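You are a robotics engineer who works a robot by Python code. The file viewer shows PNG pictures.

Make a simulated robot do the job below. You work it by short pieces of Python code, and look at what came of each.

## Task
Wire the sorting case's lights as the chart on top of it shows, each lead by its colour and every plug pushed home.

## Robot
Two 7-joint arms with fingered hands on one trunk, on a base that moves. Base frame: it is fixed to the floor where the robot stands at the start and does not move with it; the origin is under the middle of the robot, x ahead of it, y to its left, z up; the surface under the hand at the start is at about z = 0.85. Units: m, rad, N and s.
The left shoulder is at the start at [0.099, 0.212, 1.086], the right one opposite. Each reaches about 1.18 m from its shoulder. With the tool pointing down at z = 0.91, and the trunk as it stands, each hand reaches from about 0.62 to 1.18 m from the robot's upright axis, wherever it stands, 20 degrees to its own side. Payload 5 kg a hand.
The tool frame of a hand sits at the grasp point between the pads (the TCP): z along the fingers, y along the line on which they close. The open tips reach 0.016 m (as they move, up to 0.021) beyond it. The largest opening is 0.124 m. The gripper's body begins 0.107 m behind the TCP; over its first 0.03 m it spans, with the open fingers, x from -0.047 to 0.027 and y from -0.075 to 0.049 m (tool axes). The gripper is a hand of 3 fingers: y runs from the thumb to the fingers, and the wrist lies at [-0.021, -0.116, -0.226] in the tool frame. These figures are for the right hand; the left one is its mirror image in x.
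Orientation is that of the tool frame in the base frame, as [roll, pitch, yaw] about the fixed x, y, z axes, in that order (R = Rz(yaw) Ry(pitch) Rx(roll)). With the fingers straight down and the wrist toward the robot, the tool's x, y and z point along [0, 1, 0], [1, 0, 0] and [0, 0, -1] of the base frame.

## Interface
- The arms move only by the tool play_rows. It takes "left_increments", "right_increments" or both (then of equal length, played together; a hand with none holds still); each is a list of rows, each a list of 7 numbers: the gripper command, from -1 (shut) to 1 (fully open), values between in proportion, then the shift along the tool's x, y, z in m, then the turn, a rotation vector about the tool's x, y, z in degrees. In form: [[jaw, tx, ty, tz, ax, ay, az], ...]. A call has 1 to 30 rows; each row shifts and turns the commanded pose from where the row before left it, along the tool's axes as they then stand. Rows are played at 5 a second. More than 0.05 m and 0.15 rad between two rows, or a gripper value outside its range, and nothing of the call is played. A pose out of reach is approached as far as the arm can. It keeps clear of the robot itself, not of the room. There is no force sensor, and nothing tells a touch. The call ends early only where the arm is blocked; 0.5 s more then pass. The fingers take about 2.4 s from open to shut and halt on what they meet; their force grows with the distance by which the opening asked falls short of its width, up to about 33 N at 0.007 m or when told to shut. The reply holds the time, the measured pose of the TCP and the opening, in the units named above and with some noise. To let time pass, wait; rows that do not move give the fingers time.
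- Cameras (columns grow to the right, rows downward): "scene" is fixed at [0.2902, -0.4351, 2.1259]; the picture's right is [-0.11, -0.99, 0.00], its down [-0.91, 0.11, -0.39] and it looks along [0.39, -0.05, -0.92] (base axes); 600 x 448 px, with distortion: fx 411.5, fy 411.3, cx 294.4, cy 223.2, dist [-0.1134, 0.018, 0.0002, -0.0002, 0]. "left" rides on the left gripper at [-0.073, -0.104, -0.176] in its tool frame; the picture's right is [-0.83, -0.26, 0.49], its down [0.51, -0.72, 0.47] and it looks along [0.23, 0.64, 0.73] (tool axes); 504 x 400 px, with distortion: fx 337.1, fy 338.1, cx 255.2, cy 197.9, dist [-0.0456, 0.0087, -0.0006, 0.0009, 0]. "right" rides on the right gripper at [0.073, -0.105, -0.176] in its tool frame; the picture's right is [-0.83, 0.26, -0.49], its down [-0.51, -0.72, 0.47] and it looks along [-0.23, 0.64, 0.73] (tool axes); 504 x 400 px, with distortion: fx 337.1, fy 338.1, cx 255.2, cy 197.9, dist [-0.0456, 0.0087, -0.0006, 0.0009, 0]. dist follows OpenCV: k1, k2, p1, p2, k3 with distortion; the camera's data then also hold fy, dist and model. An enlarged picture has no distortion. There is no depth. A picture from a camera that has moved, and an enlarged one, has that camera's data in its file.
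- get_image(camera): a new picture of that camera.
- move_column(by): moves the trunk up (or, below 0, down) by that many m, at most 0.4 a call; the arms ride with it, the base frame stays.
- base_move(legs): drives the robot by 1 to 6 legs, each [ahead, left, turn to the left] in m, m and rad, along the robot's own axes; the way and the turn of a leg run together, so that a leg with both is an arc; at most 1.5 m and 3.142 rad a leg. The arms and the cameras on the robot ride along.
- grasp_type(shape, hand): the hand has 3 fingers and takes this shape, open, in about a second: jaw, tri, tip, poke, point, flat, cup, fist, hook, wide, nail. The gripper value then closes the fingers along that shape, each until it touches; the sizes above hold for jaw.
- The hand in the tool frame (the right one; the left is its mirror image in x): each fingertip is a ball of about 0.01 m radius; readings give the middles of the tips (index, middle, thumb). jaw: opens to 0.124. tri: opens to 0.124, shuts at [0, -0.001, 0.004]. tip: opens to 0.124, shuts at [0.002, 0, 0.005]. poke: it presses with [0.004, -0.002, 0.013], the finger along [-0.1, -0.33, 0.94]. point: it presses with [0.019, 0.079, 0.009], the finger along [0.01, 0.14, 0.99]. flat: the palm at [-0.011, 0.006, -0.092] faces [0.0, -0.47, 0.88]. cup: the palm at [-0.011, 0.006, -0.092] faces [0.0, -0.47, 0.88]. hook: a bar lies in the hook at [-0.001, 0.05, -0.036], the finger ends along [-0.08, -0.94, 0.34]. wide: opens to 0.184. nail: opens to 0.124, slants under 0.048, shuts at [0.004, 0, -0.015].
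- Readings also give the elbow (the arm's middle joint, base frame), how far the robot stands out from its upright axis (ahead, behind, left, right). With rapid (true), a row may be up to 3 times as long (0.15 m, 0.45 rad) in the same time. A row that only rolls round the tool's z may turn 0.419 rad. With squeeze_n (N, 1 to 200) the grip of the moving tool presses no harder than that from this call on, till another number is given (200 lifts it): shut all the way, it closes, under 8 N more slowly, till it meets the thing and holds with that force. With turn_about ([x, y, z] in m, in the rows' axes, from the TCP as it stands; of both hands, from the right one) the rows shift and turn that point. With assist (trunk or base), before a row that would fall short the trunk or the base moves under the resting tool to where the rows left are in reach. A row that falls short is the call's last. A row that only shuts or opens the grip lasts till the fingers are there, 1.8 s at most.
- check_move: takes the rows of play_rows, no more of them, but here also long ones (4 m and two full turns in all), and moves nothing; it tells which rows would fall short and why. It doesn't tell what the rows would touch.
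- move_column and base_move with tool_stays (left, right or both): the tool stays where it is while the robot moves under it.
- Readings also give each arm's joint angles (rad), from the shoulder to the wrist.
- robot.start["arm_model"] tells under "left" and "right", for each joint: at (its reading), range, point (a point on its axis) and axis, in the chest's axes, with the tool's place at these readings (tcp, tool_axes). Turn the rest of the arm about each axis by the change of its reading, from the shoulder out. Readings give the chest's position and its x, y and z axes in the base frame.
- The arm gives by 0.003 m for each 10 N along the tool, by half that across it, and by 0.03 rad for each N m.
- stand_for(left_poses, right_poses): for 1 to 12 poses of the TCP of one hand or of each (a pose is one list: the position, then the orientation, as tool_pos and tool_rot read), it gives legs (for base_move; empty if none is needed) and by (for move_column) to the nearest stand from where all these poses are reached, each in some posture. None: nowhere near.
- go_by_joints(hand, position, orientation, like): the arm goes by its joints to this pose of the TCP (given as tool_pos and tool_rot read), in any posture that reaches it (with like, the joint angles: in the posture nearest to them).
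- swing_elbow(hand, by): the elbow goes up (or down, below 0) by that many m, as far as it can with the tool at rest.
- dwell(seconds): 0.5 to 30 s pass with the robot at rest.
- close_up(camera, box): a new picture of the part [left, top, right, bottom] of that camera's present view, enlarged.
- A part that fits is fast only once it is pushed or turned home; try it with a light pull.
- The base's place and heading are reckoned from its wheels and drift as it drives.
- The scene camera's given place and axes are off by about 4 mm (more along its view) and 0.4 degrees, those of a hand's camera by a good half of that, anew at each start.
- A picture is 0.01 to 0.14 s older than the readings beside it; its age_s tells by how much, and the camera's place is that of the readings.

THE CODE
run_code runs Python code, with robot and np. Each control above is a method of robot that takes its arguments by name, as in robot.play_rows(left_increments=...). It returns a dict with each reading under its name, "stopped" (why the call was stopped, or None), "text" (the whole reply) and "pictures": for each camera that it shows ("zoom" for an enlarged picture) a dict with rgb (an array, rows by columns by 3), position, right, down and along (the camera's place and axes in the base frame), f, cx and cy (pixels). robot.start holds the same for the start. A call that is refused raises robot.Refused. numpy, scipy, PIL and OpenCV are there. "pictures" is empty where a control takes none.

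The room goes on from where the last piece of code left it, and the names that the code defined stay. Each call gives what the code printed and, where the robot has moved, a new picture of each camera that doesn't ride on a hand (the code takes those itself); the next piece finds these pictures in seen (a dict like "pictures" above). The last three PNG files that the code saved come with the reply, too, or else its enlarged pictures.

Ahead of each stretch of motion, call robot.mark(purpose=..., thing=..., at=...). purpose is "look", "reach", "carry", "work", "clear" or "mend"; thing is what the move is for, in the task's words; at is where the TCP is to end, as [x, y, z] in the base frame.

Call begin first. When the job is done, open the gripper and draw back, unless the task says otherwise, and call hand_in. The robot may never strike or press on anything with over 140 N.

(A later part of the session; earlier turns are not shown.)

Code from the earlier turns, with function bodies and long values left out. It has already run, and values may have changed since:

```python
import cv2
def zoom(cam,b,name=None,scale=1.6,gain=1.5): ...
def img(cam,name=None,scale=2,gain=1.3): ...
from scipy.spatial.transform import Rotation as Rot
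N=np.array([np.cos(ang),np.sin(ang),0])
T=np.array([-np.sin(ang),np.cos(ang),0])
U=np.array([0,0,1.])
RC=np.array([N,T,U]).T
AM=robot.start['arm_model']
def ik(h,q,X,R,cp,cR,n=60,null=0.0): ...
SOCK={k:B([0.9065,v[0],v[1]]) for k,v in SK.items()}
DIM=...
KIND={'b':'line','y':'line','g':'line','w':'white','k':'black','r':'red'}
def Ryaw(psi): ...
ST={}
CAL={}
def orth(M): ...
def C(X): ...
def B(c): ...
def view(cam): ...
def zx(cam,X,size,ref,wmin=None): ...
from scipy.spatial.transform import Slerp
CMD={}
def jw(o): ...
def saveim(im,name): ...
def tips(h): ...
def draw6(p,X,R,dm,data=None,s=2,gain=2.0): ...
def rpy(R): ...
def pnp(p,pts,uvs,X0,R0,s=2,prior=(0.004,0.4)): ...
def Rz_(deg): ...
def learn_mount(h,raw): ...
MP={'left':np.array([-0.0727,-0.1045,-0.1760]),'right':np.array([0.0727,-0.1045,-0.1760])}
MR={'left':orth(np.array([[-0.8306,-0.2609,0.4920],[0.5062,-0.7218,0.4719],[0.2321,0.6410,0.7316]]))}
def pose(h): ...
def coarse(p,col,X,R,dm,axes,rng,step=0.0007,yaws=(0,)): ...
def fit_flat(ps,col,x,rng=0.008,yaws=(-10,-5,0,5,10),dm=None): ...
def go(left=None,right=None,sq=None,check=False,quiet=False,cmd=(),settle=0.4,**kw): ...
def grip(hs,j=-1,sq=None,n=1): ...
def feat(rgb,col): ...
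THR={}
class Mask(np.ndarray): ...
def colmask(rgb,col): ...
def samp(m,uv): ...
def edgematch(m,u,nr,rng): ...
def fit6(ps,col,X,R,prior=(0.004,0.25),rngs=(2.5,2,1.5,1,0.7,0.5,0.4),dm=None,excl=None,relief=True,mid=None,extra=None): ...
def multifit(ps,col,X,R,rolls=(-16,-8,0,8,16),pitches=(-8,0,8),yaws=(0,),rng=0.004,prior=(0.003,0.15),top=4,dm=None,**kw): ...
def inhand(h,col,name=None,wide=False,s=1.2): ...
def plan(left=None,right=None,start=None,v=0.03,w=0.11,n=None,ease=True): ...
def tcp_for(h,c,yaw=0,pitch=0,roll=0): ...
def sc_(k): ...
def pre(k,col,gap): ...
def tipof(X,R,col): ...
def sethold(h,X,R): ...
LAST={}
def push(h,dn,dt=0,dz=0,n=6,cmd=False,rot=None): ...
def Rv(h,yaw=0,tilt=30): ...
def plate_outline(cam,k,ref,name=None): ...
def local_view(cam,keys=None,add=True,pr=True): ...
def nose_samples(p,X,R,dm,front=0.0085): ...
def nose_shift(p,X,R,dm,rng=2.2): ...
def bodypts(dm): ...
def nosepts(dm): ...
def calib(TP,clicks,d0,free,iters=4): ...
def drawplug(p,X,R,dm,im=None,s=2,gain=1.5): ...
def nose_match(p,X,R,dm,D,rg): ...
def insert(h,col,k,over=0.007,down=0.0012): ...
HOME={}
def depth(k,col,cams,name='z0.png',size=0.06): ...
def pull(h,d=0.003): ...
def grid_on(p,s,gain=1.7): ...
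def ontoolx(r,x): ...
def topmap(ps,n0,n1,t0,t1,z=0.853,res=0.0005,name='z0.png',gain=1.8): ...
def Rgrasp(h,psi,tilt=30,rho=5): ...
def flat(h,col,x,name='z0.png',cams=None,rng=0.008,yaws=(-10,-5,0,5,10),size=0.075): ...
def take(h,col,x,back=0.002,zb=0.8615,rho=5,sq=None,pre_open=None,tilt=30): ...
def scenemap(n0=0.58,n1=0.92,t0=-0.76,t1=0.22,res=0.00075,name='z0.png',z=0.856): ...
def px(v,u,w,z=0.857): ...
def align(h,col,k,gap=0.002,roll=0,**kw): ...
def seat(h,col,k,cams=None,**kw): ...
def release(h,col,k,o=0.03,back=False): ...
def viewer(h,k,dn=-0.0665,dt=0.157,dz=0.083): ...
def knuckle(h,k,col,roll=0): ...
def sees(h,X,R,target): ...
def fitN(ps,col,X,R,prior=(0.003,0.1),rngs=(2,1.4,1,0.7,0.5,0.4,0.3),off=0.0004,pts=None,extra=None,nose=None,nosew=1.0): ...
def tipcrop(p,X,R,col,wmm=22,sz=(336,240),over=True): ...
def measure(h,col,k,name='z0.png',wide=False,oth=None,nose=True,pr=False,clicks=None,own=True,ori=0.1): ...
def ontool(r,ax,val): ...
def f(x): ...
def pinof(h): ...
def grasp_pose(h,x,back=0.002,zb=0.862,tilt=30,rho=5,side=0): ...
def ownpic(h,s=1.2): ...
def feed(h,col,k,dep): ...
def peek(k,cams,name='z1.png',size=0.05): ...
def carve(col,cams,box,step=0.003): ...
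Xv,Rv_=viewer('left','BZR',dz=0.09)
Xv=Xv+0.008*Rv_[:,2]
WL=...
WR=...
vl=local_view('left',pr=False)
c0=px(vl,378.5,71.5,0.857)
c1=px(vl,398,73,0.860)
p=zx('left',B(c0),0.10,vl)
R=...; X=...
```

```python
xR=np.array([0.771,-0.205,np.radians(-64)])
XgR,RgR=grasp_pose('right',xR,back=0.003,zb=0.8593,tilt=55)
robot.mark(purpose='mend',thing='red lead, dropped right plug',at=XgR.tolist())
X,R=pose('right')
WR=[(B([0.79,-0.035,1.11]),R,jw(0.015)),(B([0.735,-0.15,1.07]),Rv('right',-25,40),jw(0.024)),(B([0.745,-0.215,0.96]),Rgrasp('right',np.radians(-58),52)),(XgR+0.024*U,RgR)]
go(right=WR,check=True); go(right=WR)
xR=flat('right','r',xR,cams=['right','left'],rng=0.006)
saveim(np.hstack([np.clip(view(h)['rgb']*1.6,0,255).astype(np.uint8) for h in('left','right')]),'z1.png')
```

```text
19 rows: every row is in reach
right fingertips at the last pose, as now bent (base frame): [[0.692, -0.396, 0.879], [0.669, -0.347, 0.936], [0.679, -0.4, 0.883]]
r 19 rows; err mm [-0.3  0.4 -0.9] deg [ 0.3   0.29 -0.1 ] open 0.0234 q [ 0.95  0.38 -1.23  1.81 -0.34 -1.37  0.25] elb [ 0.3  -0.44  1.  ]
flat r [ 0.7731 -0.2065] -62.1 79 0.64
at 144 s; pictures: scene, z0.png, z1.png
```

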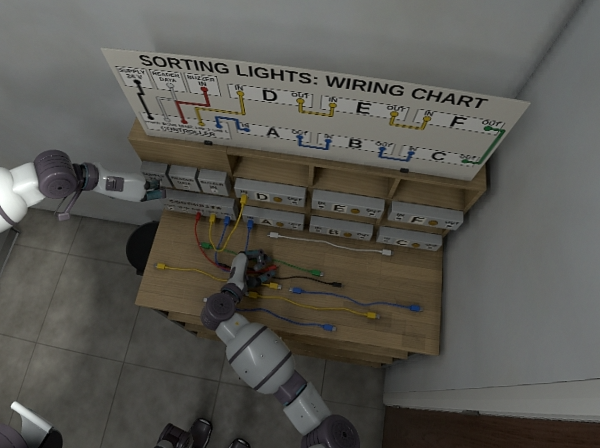

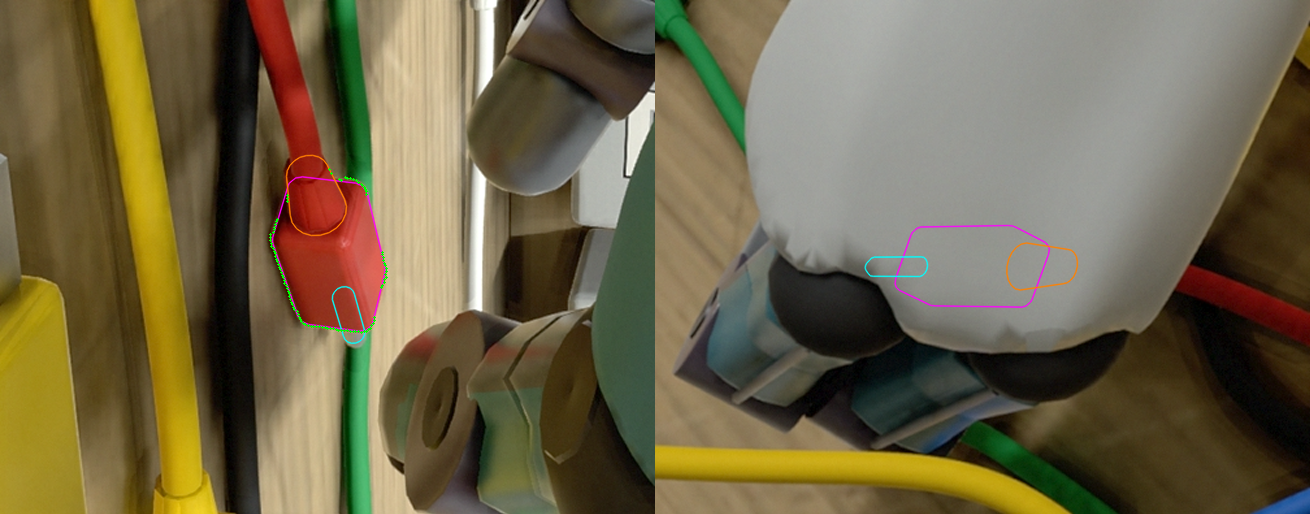

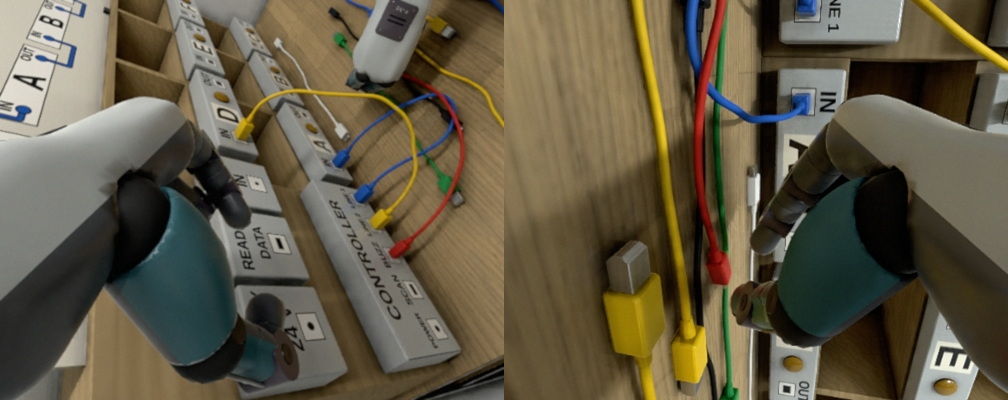

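```python
xR=flat('right','r',[0.771,-0.205,np.radians(-63)],cams=['scene','right'],rng=0.004,name=None)
take('right','r',xR,sq=18,pre_open=0.022,zb=0.8593,back=0.0035,tilt=55)
a1=ownpic('right')
X,R=CMD['right']; go(right=[(X+0.016*U,R)],v=0.008,cmd=('right',)); print(ST['right_fingertips'])
def tcp_tied(h,v_):
    M=np.array([v_['right'],v_['down'],v_['along']]); D=CAL['Cc'][{'left':1,'right':2}[h]]
    M0=Rot.from_rotvec(D[3:]).as_matrix()@M; pc=v_['position']-M0.T@D[:3]; R=M0.T@MR[h]; return pc-R@MP[h],R
X,R,p,im=inhand('right','r'); saveim(np.hstack([a1,im]),'z0.png')
```

```text
flat r [ 0.77   -0.2051] -63.0 95 0.7
r 3 rows; err mm [-1.   0.5  1.6] deg [-0.29  0.2  -0.08] open 0.0228 q [ 0.94  0.39 -1.25  1.79 -0.36 -1.34  0.27] elb [ 0.3  -0.45  0.99]
[[0.7869, -0.1908, 0.861], [0.7482, -0.2108, 0.8619]]
r open 0.0054 tips [0.003, 0.0131, 0.0064] [-0.0012, -0.0138, 0.0034] dev [-0.1 -0.   2.2]
[[0.7806, -0.1956, 0.8592], [0.7563, -0.2079, 0.862]]
r 3 rows; err mm [-1.1  0.9  1.2] deg [-0.3   0.17 -0.15] open 0.0046 q [ 0.95  0.39 -1.24  1.81 -0.35 -1.35  0.25] elb [ 0.3  -0.45  0.99]
[[0.0023, 0.0128, 0.0069], [-0.0121, -0.0037, -0.0712], [-0.0005, -0.0144, 0.0042]]
r plug [ 0.7685 -0.2063  0.8721] [ -6.6  -2.5 -72.1] tips in plug [[-6.6, 13.6, 4.2], [-2.9, -13.6, 2.4]] {'n': 53, 'med': 0.021, 'sd': array([0.19, 0.17, 0.07, 0.22, 0.42, 1.1 ])}
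at 147 s; pictures: scene, z0.png
```

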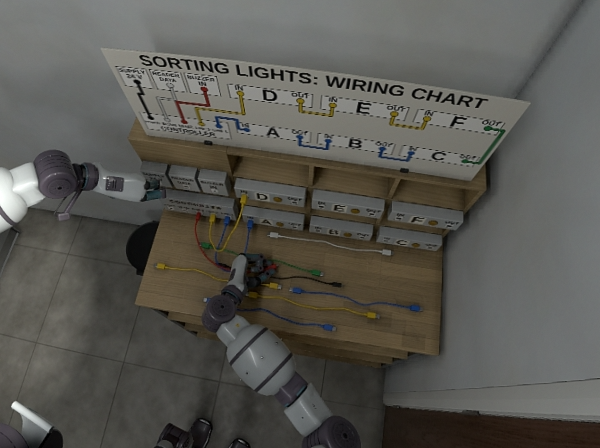

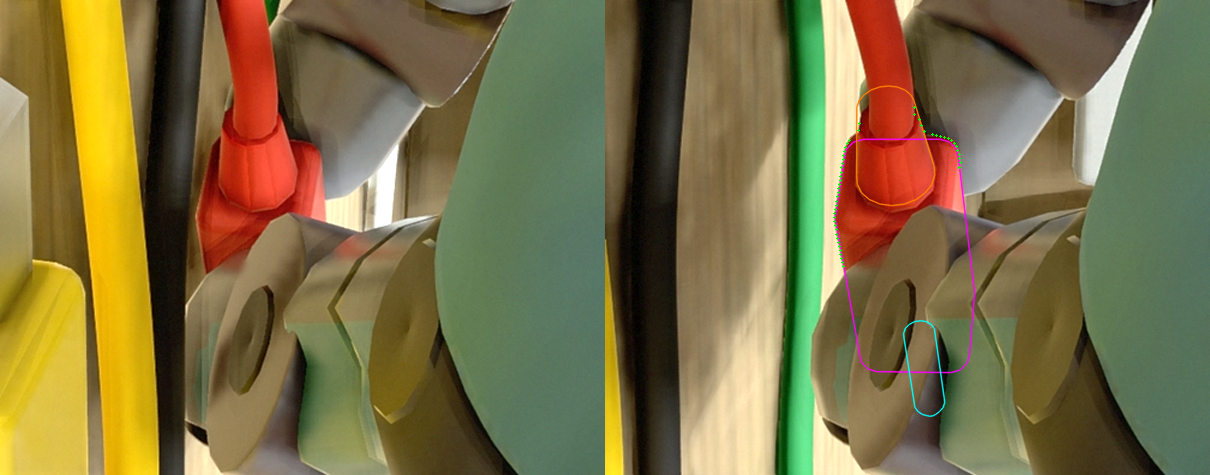

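```python
sethold('right',X,RC@Rot.from_euler('xyz',[-6,-1,-62],degrees=True).as_matrix())
WR=[tcp_for('right',[0.76,-0.195,0.905],-58,0,-4),tcp_for('right',[0.735,-0.14,0.995],-42),tcp_for('right',[0.75,-0.055,1.075],-12),tcp_for('right',[0.815,-0.027,1.085],-1),tcp_for('right',pre('BZR','r',0.010))]
robot.mark(purpose='carry',thing='red plug to BUZZER IN',at=WR[-1][0].tolist())
go(right=WR,v=0.025)
X,R=measure('right','r','BZR',oth=['left','scene'],own=False,nose=False)
```

```text
r 19 rows; err mm [-0.5 -1.4 -1.2] deg [-0.04 -0.55  0.15] open 0.006 q [ 1.57  0.46 -1.51  1.74  0.78 -0.39 -0.45] elb [ 0.42 -0.52  1.23]
  two [ 5.1  0.4 -2.5] tip [-12.   -1.3  -1.6] [49, 38, 18] 93
r BZR plug [ 5.1  0.4 -2.5] tip-sock [-12.   -1.3  -1.6] tips [[-5.2, 13.3, 3.1], [-4.4, -13.9, 4.3]] [49, 38, 18] 93 [ 0.   0.   0.1 -0.1 -0.1 -0. ]
at 151 s; pictures: scene, z0.png
```

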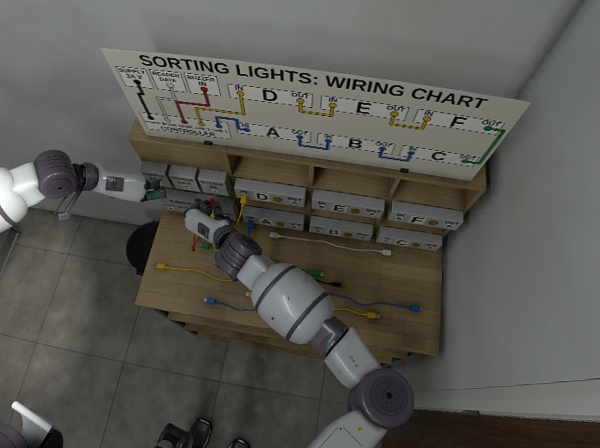

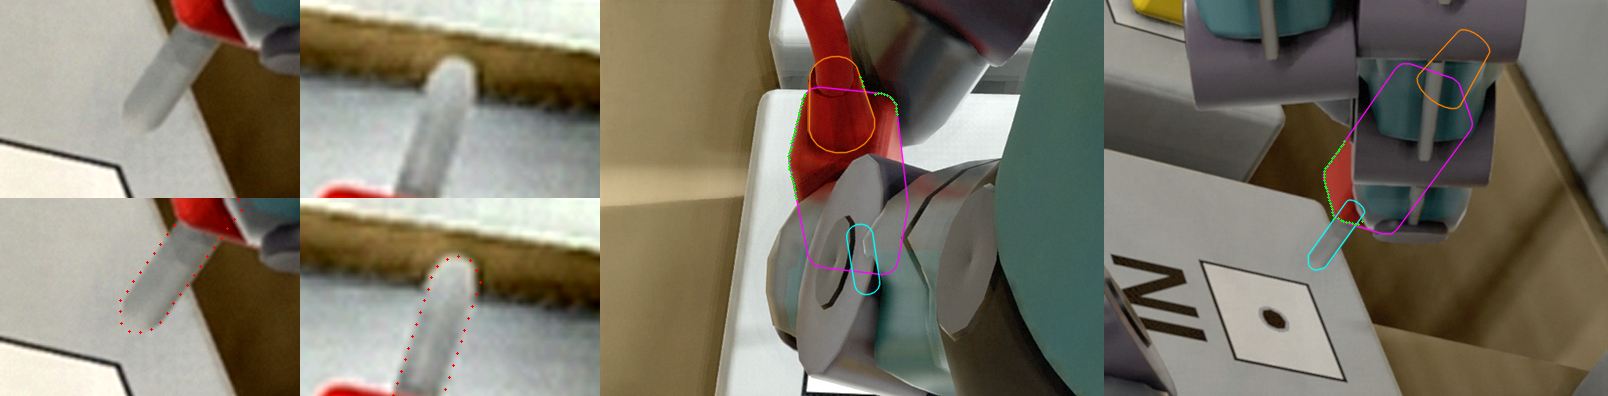

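```python
X,R=measure('right','r','BZR',oth=['left','scene'],own=False,nose=True)
ok=align('right','r','BZR',gap=0.002,roll=rpy(LAST['R'])[0],oth=['left','scene'],own=False,nose=True); print(ok)
```

```text
two [ 5.2  0.7 -2.1] tip [-12.1  -1.2  -1.7] [44, 39, 18] 90
  nose 1 shift mm [ 0.1 -0.2] score 0.79 0.69
  nose 2 shift mm [-0.1 -0.2] score 0.68 0.59
r BZR plug [ 5.2  0.8 -2. ] tip-sock [-12.1  -1.2  -1.7] tips [[-5.0, 13.4, 3.0], [-4.4, -13.8, 4.3]] [44, 74, 58] 161 [ 0.   0.   0.  -0.1 -0.  -0. ]
r 4 rows; err mm [-0.7 -0.1 -0.9] deg [ 0.02  0.32 -0.21] open 0.0062 q [ 1.61  0.45 -1.56  1.7   0.86 -0.32 -0.5 ] elb [ 0.42 -0.51  1.24]
  two [5.2 0.5 0.3] tip [-2.4  0.2 -0.5] [45, 37, 17] 96
  nose 1 shift mm [ 0.3 -0.5] score 0.7 0.62
  nose 2 shift mm [-0.6  1.6] score 0.34 0.32
r BZR plug [ 5.1 -0.1  0. ] tip-sock [-2.4  0.1 -0.2] tips [[-5.2, 13.2, 2.4], [-4.8, -14.1, 3.6]] [47, 74, 47] 133 [ 0.1 -0.   0.   0.   0.   0.1]
True
at 152 s; pictures: scene, z0.png
```

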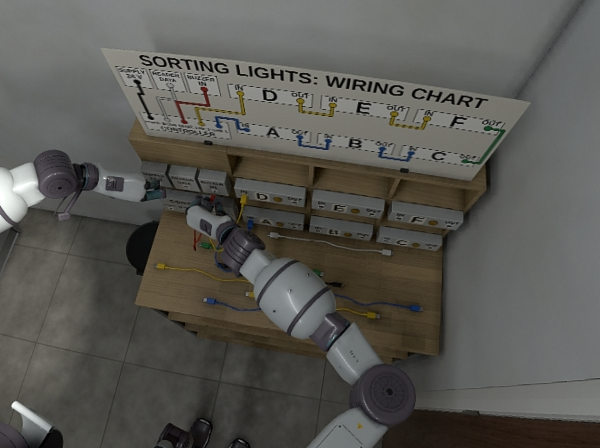

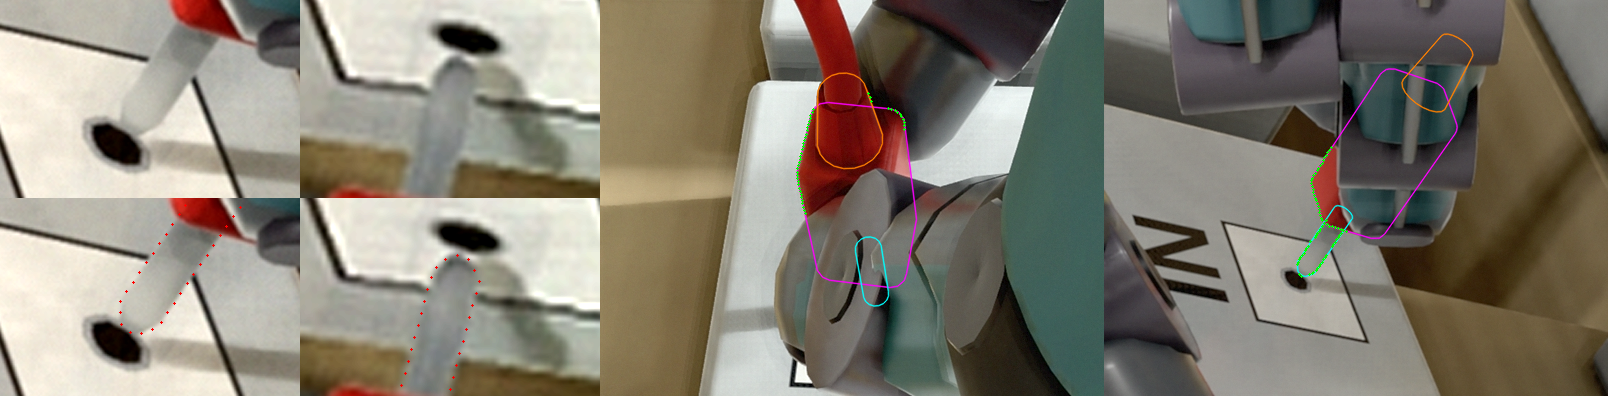

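```python
def insert(h,col,k,over=0.007,down=0.0012,sq=None):
    dm=DIM[KIND[col]]; e=(tipof(LAST['X'],LAST['R'],col)-SOCK[k])@RC; X,R=pose(h)
    X1=X-e[1]*T-e[2]*U; dn=-e[0]
    wp=[(X1+max(dn-0.0012,0.0003)*N,R,None,0.002),(X1+(dn+0.004)*N,R,None,0.0025),(X1+(dn+dm['nl']+over)*N-down*U,R,None,0.0035)]
    go(**{h:wp},ease=False,sq=sq); HOME[h]=(X1+(dn+dm['nl'])*N,R)
def gapof(h,col,k,oth,name='z1.png'):
    X,R=measure(h,col,k,oth=oth,own=False,nose=False,name=name); g=(SOCK[k]-X)@N-DIM[KIND[col]]['L']/2; print('   => gap mm',round(g*1e3,2)); return g
insert('right','r','BZR',over=0.007,down=0.0015,sq=22)
g=gapof('right','r','BZR',['left','scene'],'z0.png')
if g<0.0007: pull('right',0.002); g=gapof('right','r','BZR',['left','scene'])
```

```text
r 8 rows; err mm [-5.6 -0.4  2.6] deg [0.1  0.2  0.06] open 0.0054 q [ 1.65  0.43 -1.61  1.65  0.92 -0.28 -0.52] elb [ 0.43 -0.5   1.26]
  two [2.7 1.3 0.3] tip [13.6  0.4 -0.4] [49, 30, 16] 84
r BZR plug [2.7 1.3 0.3] tip-sock [13.6  0.4 -0.4] tips [[-3.7, 10.2, 4.1], [-3.3, -14.8, 3.5]] [49, 30, 16] 84 [ 0.1 -0.1  0.1  0.1 -0.   0. ]
   => gap mm 0.22
r 2 rows; err mm [ 0.7 -0.9  0.6] deg [ 0.05  0.11 -0.16] open 0.0051 q [ 1.64  0.43 -1.59  1.66  0.9  -0.29 -0.52] elb [ 0.43 -0.5   1.25]
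  two [-5.1  4.  -0. ] tip [13.3 -0.2 -0.5] [47, 52, 17] 92
r BZR plug [-5.1  4.  -0. ] tip-sock [13.3 -0.2 -0.5] tips [[-5.5, 11.5, 2.9], [-5.3, -16.0, 1.2]] [47, 52, 17] 92 [ 0.1  0.1  0.2  0.  -0.2  0.1]
   => gap mm 0.41
at 156 s; pictures: scene, z0.png, z1.png
```

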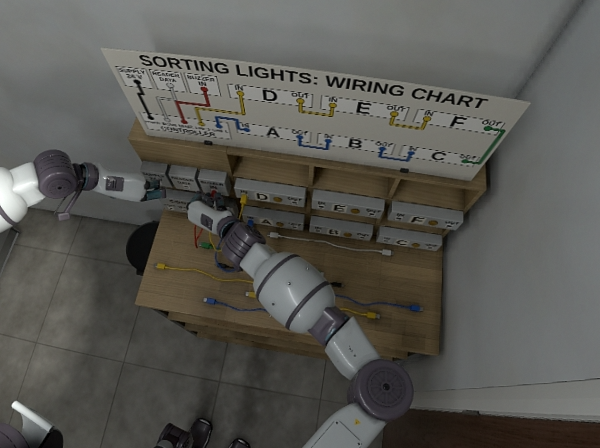

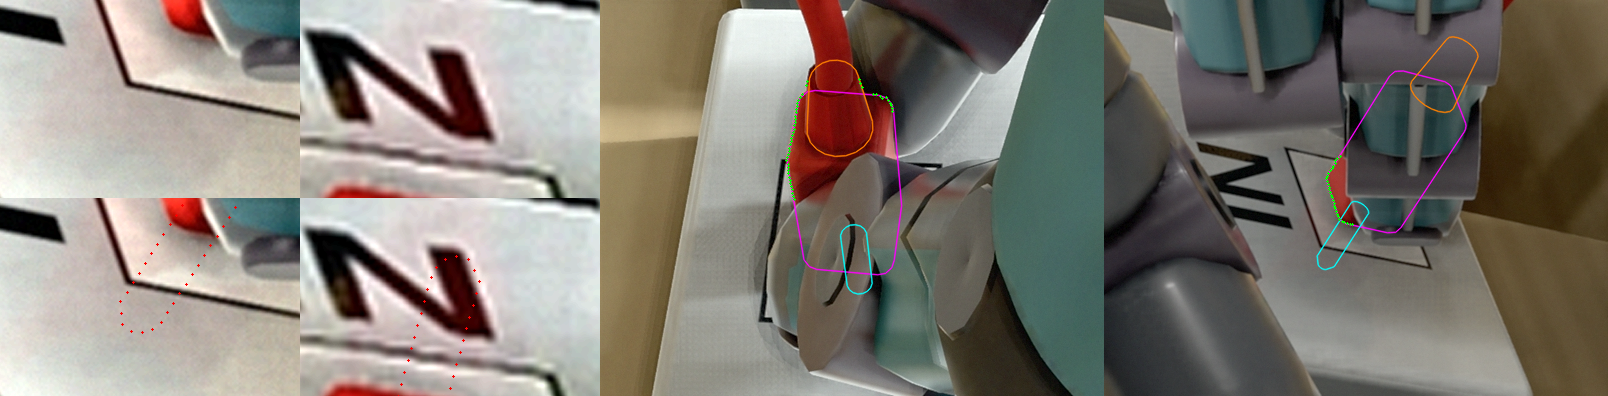

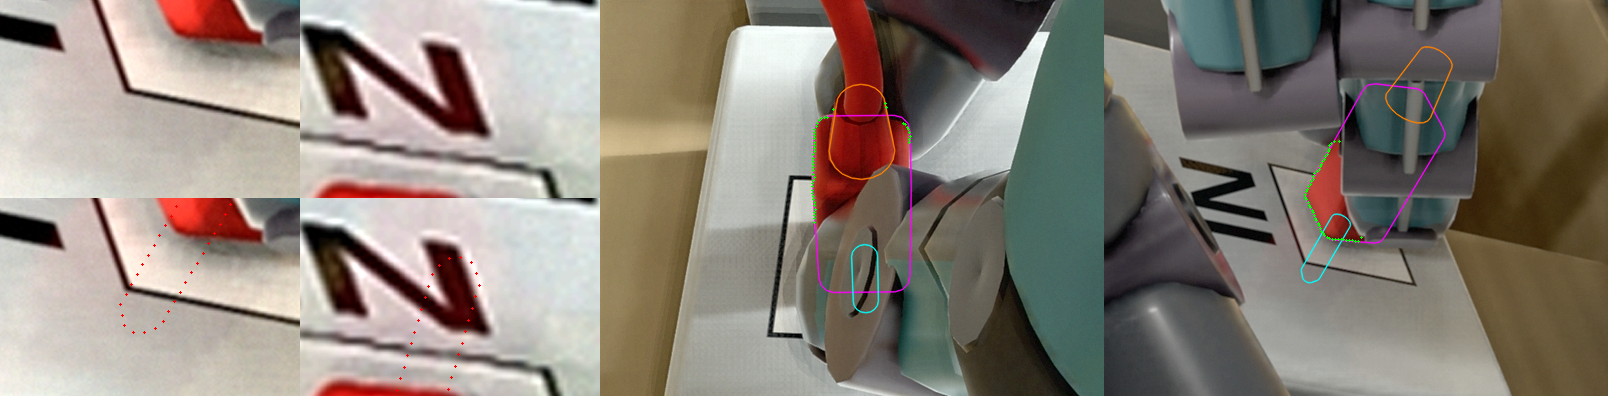

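```python
import inspect
print(pose('left'),pose('right'))
print(DIM,KIND,THR)
```

```text
(array([ 0.8509, -0.0921,  1.1605]), array([[ 0.8364, -0.2639,  0.4804],
       [-0.2272, -0.9645, -0.1344],
       [ 0.4988,  0.0032, -0.8667]])) (array([ 0.8461, -0.2578,  1.0839]), array([[-0.5176,  0.2452,  0.8198],
       [ 0.2913,  0.9513, -0.1006],
       [-0.8045,  0.1867, -0.5638]]))
{'line': {'L': 0.025736828707466797, 'W': 0.01571652461266577, 'H': 0.01350289985054331, 'nl': 0.013120803449380575, 'nw': 0.01134201275424485, 'nh': 0.008159656060925181, 'rl': 0.01, 'r0': 0.00398, 'r1': 0.002945067498595294, 'r': 0.0015979028218485493, 'cl': 0.0021765542753960096, 'cw': 0.0006515510743553505, 'ch': 0.0023985644763840326}, 'white': {'L': 0.0277, 'W': 0.017, 'H': 0.0093, 'nl': 0.008, 'nw': 0.012, 'nh': 0.0045, 'rl': 0.01, 'r0': 0.00398, 'r1': 0.00295, 'r': 0.0016}, 'black': {'L': 0.027, 'W': 0.012, 'H': 0.012, 'nl': 0.0095, 'nw': 0.0055, 'nh': 0.0055, 'rl': 0.01, 'r0': 0.00398, 'r1': 0.00295, 'r': 0.0016}, 'red': {'L': 0.0261, 'W': 0.012, 'H': 0.012, 'nl': 0.0138, 'nw': 0.0035, 'nh': 0.0035, 'rl': 0.01, 'r0': 0.00403, 'r1': 0.0029, 'r': 0.002, 'ci': 0.0008, 'cl': 0.0013}} {'b': 'line', 'y': 'line', 'g': 'line', 'w': 'white', 'k': 'black', 'r': 'red'} {'r': 0.31}
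at 156 s; pictures: none, as the robot has not moved
```

```python
img('scene','z0.png',2,1.2); img('left','z1.png',2,1.5); scenemap(name='z2.png')
```

```text
at 156 s; pictures: z0.png, z1.png, z2.png
```

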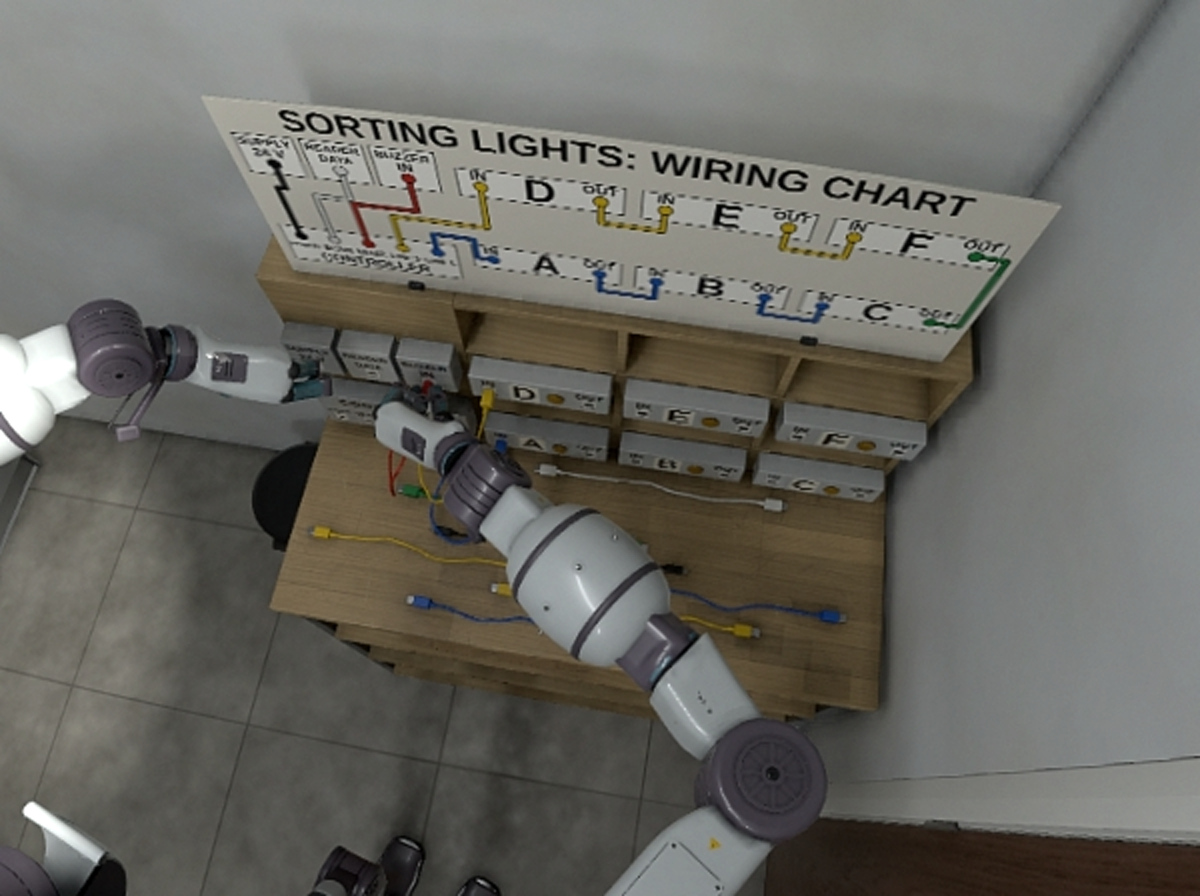

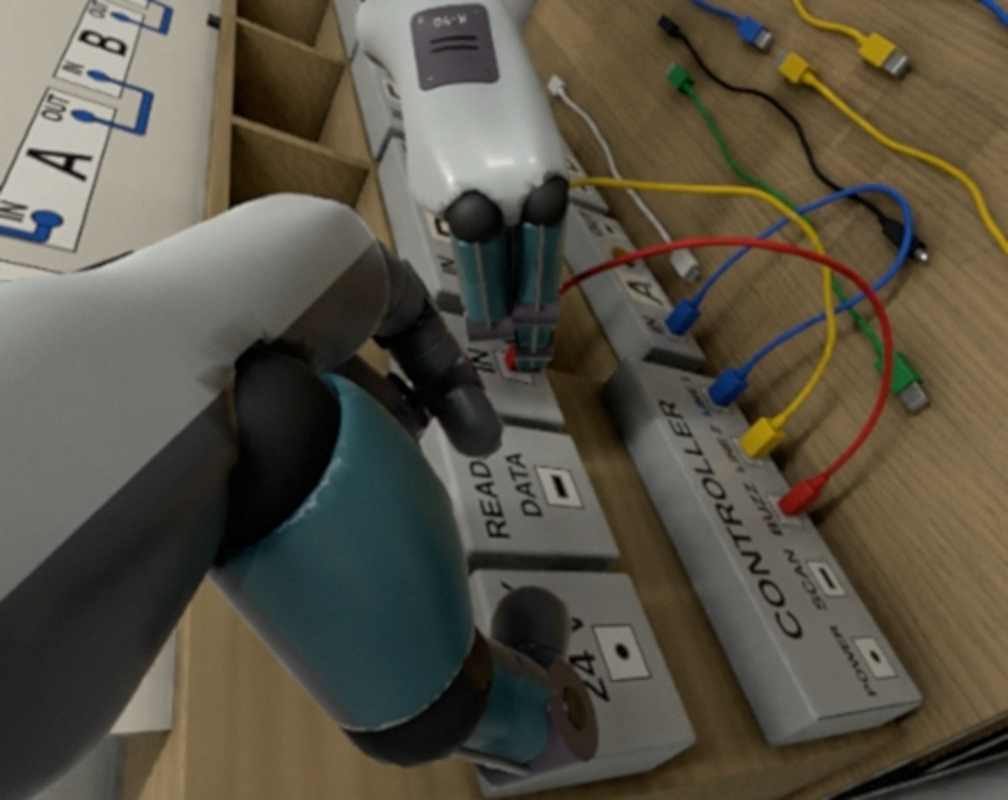

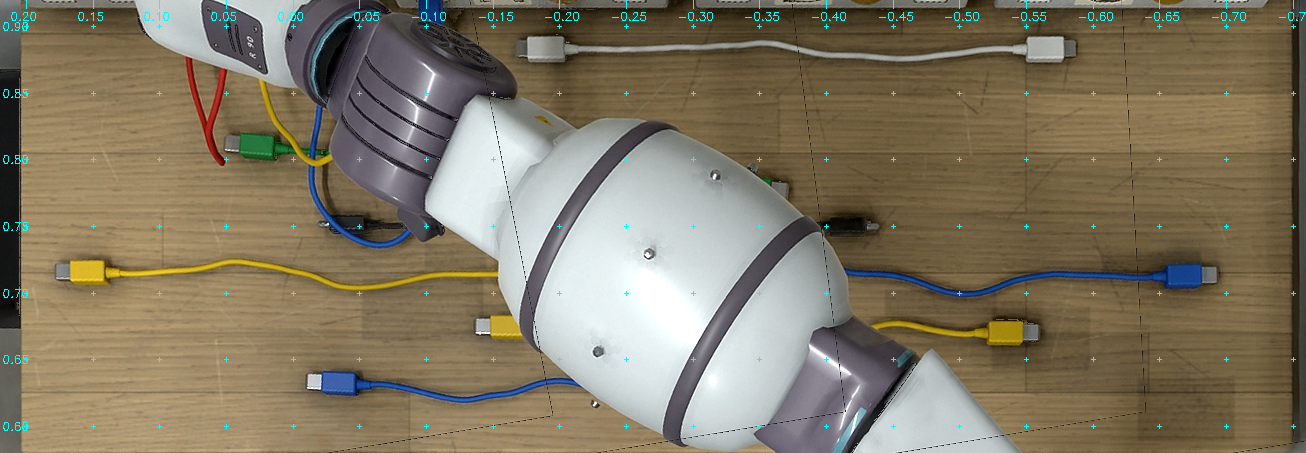

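```python
print(ST['left_fingertips'],ST['left_opening'],ST['right_fingertips'],ST['right_opening'],pinof('left'),pinof('right'))
zoom('left',[190,150,290,240],'z0.png',1.8,2.6)
zoom('left',[220,275,320,365],'z1.png',1.8,2.6)
v_=view('scene'); p=zx('scene',B([0.8825,-0.564,0.855]),0.08,v_); p2=zx('scene',B([0.8825,-0.19,0.855]),0.08,v_)
saveim(np.hstack([cv2.resize(np.asarray(q['rgb']),None,fx=1.1,fy=1.1) for q in (p2,p)]),'z2.png')
```

```text
[[-0.0034, 0.0353, -0.0129], [0.0122, -0.0061, -0.0569], [-0.0034, -0.0347, -0.0146]] 0.0499 [[0.0037, 0.0121, 0.0062], [-0.0117, -0.0027, -0.0711], [-0.001, -0.0148, 0.0028]] 0.0051 [-0.004  -0.001  -0.0152] [ 0.     -0.0005  0.0045]
at 156 s; pictures: z0.png, z1.png, z2.png
```

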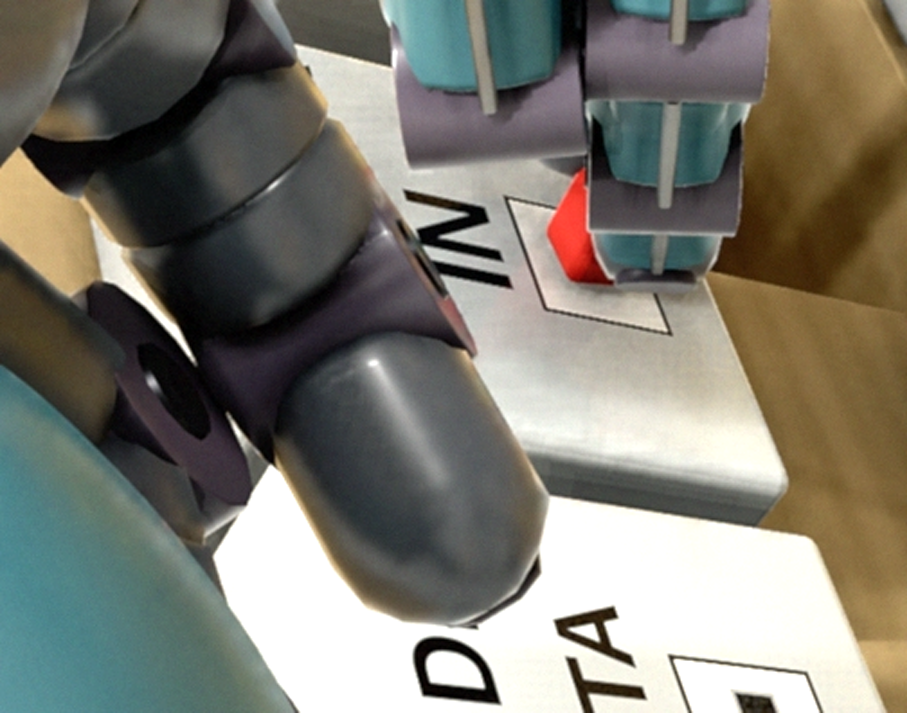

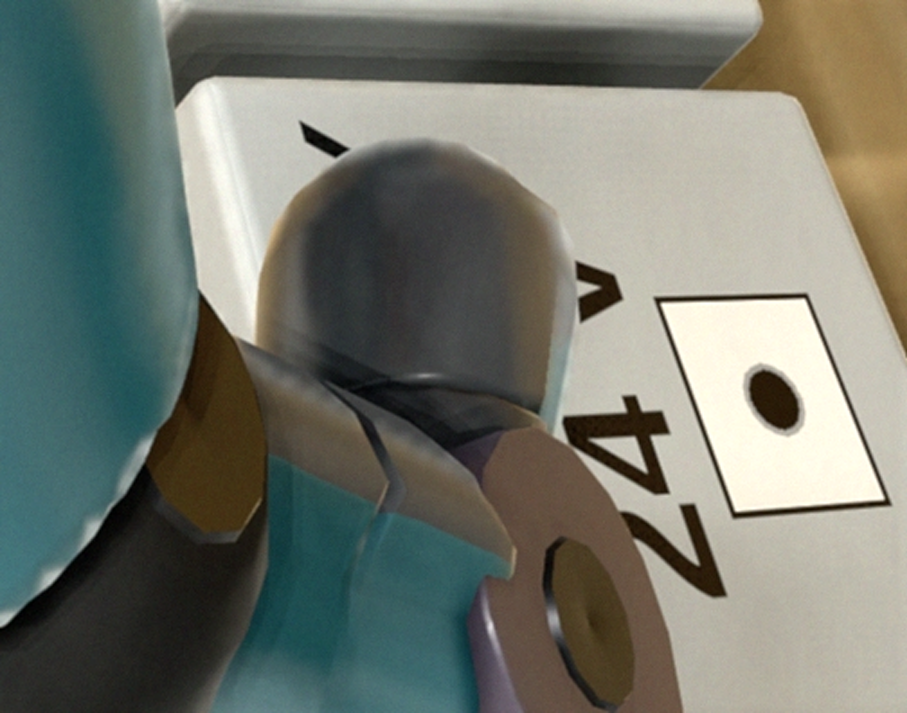

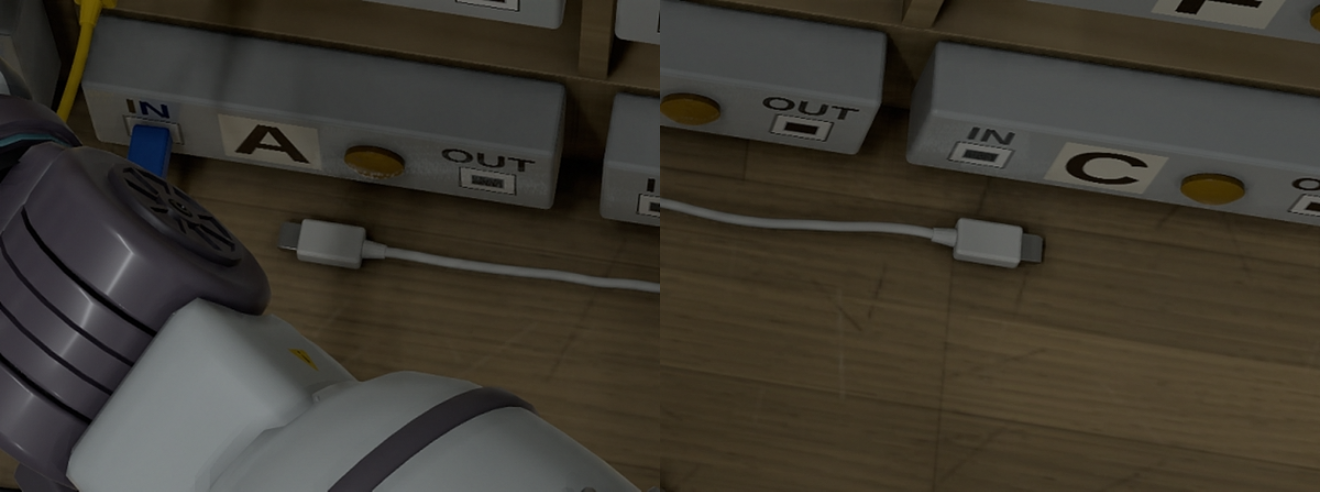

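```python
print([k for k in ST.keys()])
print(C(ST['right_elbow']),C(ST['left_elbow']),ST['right_joint angles'])
```

```text
['stopped', 't', 'left_tool_pos', 'left_tool_rot', 'left_opening', 'left_shape', 'left_fingertips', 'left_joint angles', 'left_elbow', 'right_tool_pos', 'right_tool_rot', 'right_opening', 'right_shape', 'right_fingertips', 'right_joint angles', 'right_elbow', 'trunk travel left (down, up)', 'robot x, y, heading', 'stands out', 'chest position', 'chest axes', 'arm_model', "left joints allow a turn about the tool's z of", "right joints allow a turn about the tool's z of"]
[ 0.4293 -0.5019  1.2531] [0.4489 0.5716 1.4081] [1.641, 0.431, -1.592, 1.66, 0.904, -0.293, -0.518]
at 156 s; pictures: none, as the robot has not moved
```

```python
def simq(h,wps,null=0.0,q=None,start=None,pr=True):
    cp=np.array(ST['chest position']); cR=np.array(ST['chest axes']).T
    q=np.array(q if q is not None else ST[h+'_joint angles']); X0,R0=start or pose(h)
    for w_ in wps:
        for u in np.linspace(0,1,7)[1:]:
            q,e,P_,m=ik(h,q,X0+(w_[0]-X0)*u,Slerp([0,1],Rot.from_matrix([R0,w_[1]]))(u).as_matrix(),cp,cR,n=20,null=null)
        X0,R0=w_[0],w_[1]
        if pr: print(h[0],C(X0).round(3),'err %.4f margin %.2f'%(e,m),'q',q.round(2),'elb',C(P_[3]).round(2),'wrist',C(P_[5]).round(2),'cam',C(X0+R0@MP[h]).round(2))
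    return q
def at(h,c,R): return B(c)-R@pinof(h),R
X,R=pose('right'); Rd=Rv('right',-10,50)
wp=[(X-0.04*R[:,2],R),at('right',[0.80,-0.07,1.16],Rv('right',-5,50)),at('right',[0.80,-0.33,1.12],Rd),at('right',[0.85,-0.55,0.93],Rd),at('right',[0.892,-0.572,0.868],Rd),at('right',[0.83,-0.572,0.867],Rd)]
simq('right',wp); simq('right',wp,null=0.05)
go(right=wp,check=True)
print(AM['right']['range'])
```

```text
r [ 0.852 -0.028  1.106] err 0.0000 margin 0.74 q [ 1.63  0.49 -1.54  1.77  0.86 -0.36 -0.48] elb [ 0.41 -0.52  1.25] wrist [ 0.68 -0.17  1.23] cam [ 0.67 -0.14  1.13]
r [ 0.797 -0.069  1.163] err 0.0000 margin 0.56 q [ 1.78  0.55 -1.54  1.95  0.94 -0.69 -0.4 ] elb [ 0.4  -0.55  1.32] wrist [ 0.63 -0.17  1.32] cam [ 0.61 -0.16  1.22]
r [ 0.797 -0.329  1.123] err 0.0000 margin 0.63 q [ 1.83  0.94 -1.67  1.88  1.4  -0.44 -0.96] elb [ 0.25 -0.66  1.33] wrist [ 0.62 -0.42  1.28] cam [ 0.6  -0.4   1.18]
r [ 0.847 -0.549  0.933] err 0.0001 margin 0.63 q [ 1.37  0.9  -1.35  1.28  2.24 -0.56 -2.2 ] elb [ 0.24 -0.64  1.2 ] wrist [ 0.67 -0.64  1.09] cam [ 0.65 -0.62  0.99]
r [ 0.889 -0.571  0.871] err 0.0000 margin 0.55 q [ 1.31  0.73 -1.26  0.97  2.31 -0.67 -2.41] elb [ 0.29 -0.6   1.16] wrist [ 0.71 -0.66  1.03] cam [ 0.69 -0.64  0.93]
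r [ 0.827 -0.571  0.87 ] err 0.0000 margin 0.55 q [ 1.25  0.88 -1.28  1.2   2.31 -0.59 -2.37] elb [ 0.23 -0.63  1.17] wrist [ 0.65 -0.66  1.03] cam [ 0.63 -0.64  0.93]
r [ 0.852 -0.028  1.106] err 0.0000 margin 0.74 q [ 1.5   0.47 -1.37  1.77  0.95 -0.46 -0.67] elb [ 0.4  -0.52  1.2 ] wrist [ 0.68 -0.17  1.23] cam [ 0.67 -0.14  1.13]
r [ 0.797 -0.069  1.163] err 0.0000 margin 0.56 q [ 1.52  0.51 -1.23  1.95  0.93 -0.89 -0.61] elb [ 0.4  -0.53  1.21] wrist [ 0.63 -0.17  1.32] cam [ 0.61 -0.16  1.22]
r [ 0.797 -0.329  1.123] err 0.0000 margin 0.63 q [ 1.37  0.88 -1.08  1.88  1.3  -0.73 -1.08] elb [ 0.25 -0.64  1.21] wrist [ 0.62 -0.42  1.28] cam [ 0.6  -0.4   1.18]
r [ 0.847 -0.549  0.933] err 0.0000 margin 0.98 q [ 1.05  0.77 -0.74  1.28  1.75 -0.81 -2.02] elb [ 0.23 -0.6   1.1 ] wrist [ 0.67 -0.64  1.09] cam [ 0.65 -0.62  0.99]
r [ 0.889 -0.571  0.871] err 0.0000 margin 0.76 q [ 1.03  0.54 -0.49  0.97  1.61 -0.96 -2.24] elb [ 0.29 -0.53  1.06] wrist [ 0.71 -0.66  1.03] cam [ 0.69 -0.64  0.93]
r [ 0.827 -0.571  0.87 ] err 0.0000 margin 0.85 q [ 0.86  0.6  -0.37  1.2   1.54 -0.99 -2.16] elb [ 0.22 -0.54  1.03] wrist [ 0.65 -0.66  1.03] cam [ 0.63 -0.64  0.93]
34 rows: every row is in reach
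right fingertips at the last pose, as now bent (base frame): [[0.654, -0.76, 0.863], [0.604, -0.752, 0.923], [0.646, -0.784, 0.87]]
[[-1.15192, 2.96706], [-0.40143, 2.56563], [-2.56563, 2.56563], [0.03491, 2.51327], [-2.86234, 2.86234], [-2.00713, 2.00713], [-3.00197, 3.00197]]
at 156 s; pictures: scene
```

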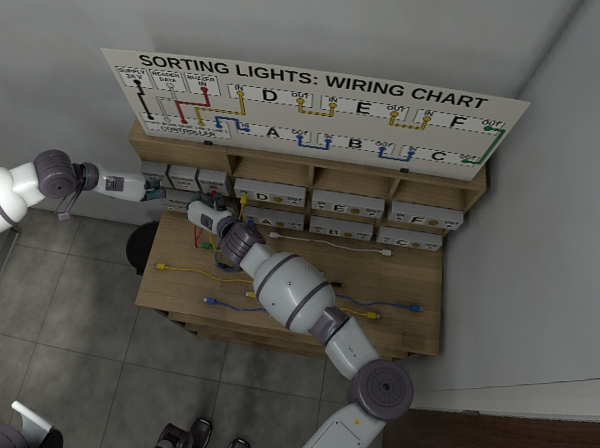

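```python
X,R=release('right','r','BZR')
go(right=[(X-0.04*R[:,2],R,None,0.015)],ease=False,settle=0.2)
robot.mark(purpose='reach',thing='white lead, right plug',at=at('right',[0.872,-0.570,0.895],Rd)[0].tolist())
go(right=[at('right',[0.80,-0.07,1.16],Rv('right',-5,50)),at('right',[0.81,-0.33,1.10],Rd)+(-1,),at('right',[0.85,-0.54,0.935],Rd),at('right',[0.872,-0.570,0.895],Rd)+(-1,0.018)],v=0.04,cmd=('right',))
print(tips('right').round(4),ST['right_fingertips'])
img('right','z0.png',2,1.6)
depth('BZR','r',['left','scene'],name='z1.png'); depth('Din','y',['left','scene'],name='z2.png')
```

```text
r 3 rows; err mm [-0.4 -1.2 -1.4] deg [ 0.06  0.06 -0.05] open 0.0297 q [ 1.62  0.49 -1.54  1.78  0.85 -0.37 -0.47] elb [ 0.41 -0.53  1.25]
r 23 rows; err mm [ 2.6  1.2 -3.5] deg [ 0.16 -0.29  0.32] open 0.0003 q [ 1.29  0.79 -1.24  1.09  2.26 -0.65 -2.33] elb [ 0.27 -0.61  1.17]
[[ 0.8739 -0.5636  0.8875]
 [ 0.8354 -0.566   0.9402]
 [ 0.8743 -0.5794  0.8923]] [[0.0042, 0.0044, 0.0059], [-0.0124, -0.0042, -0.0567], [-0.0015, -0.011, 0.0051]]
BZR gap mm 0.31 each [1.2, 1.2] [-2.   0.8  0.7] [158, 39] 145 [ 0.2 -0.  -0.2  0.1]
Din gap mm 0.79 each [0.0, 0.8] [-2.5 -1.4  0.5] [154, 41] 122 [-0.1  0.3  0.  -0.1]
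at 182 s; pictures: scene, z0.png, z1.png, z2.png
```

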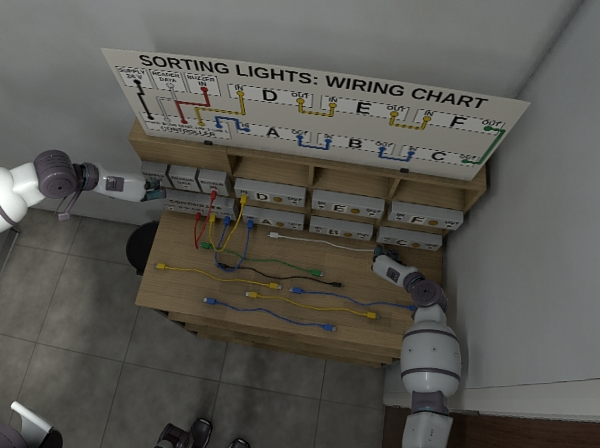

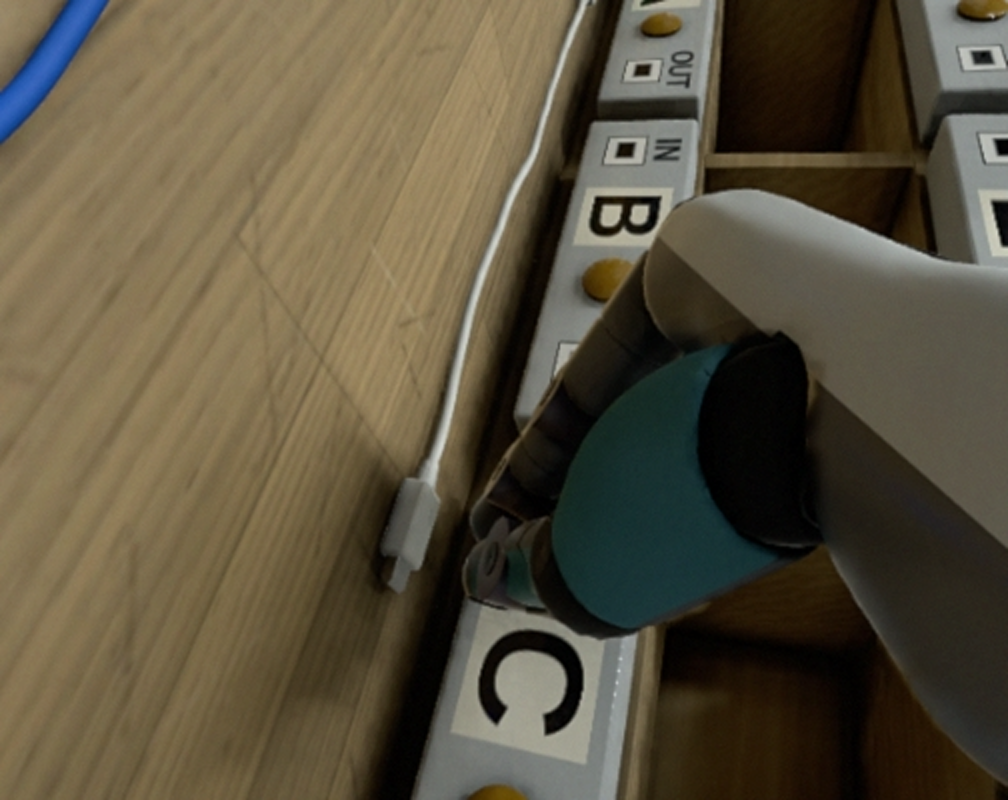

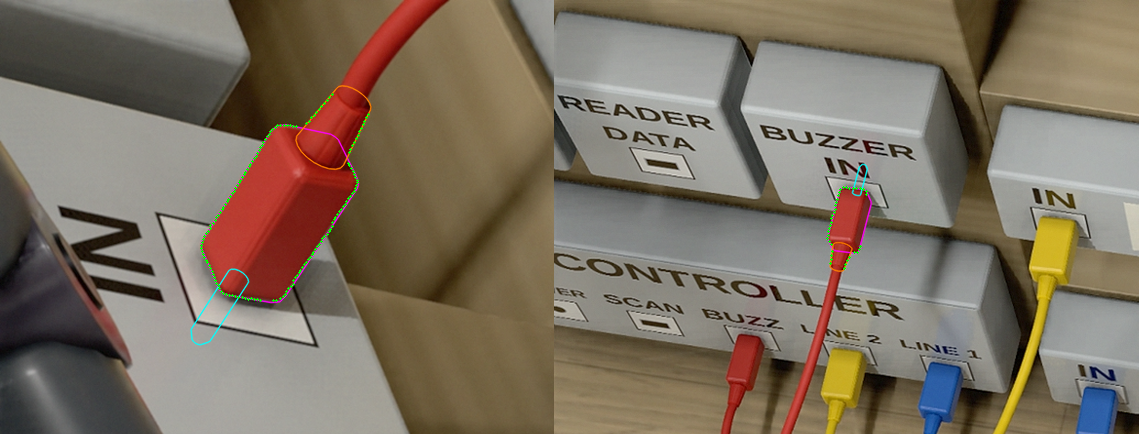

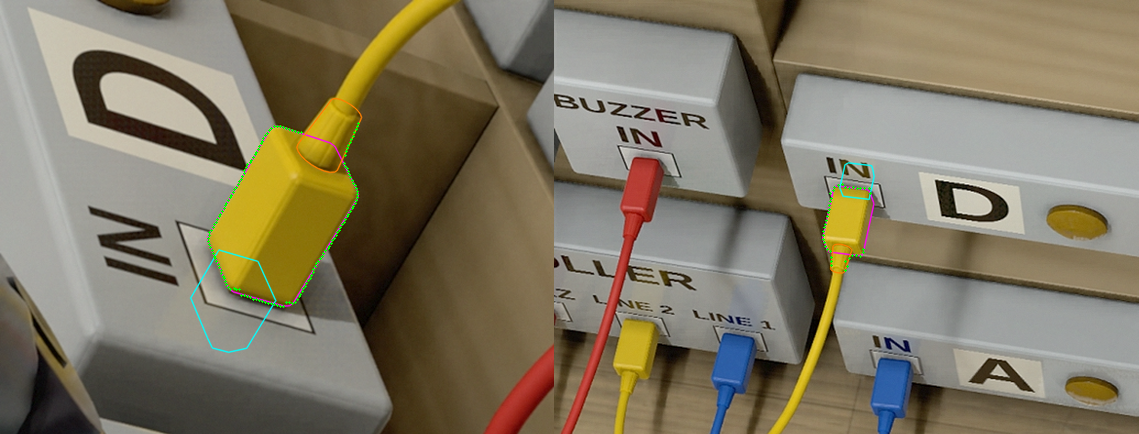

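```python
xw=flat('right','w',[0.8823,-0.564,np.radians(-90)],name='z0.png',rng=0.005,yaws=(-4,0,4),size=0.06)
xl=flat('left','w',[0.8825,-0.190,np.radians(90)],name='z1.png',cams=['scene','left'],rng=0.005,yaws=(-4,0,4),size=0.06)
v_=local_view('right'); p=zx('right',B([0.8823,-0.564,0.855]),0.06,v_); saveim(grid_on(p,2,2.2),'z2.png')
```

```text
flat w [ 0.8848 -0.5637] -90.3 112 0.85
flat w [ 0.8832 -0.1901] 90.1 167 0.75
   right tie Dout[ 1.3 -0.2] Aout[ 0.9 -0.9] Bin[ 0.7 -0.8] bad []
at 196 s; pictures: z0.png, z1.png, z2.png
```

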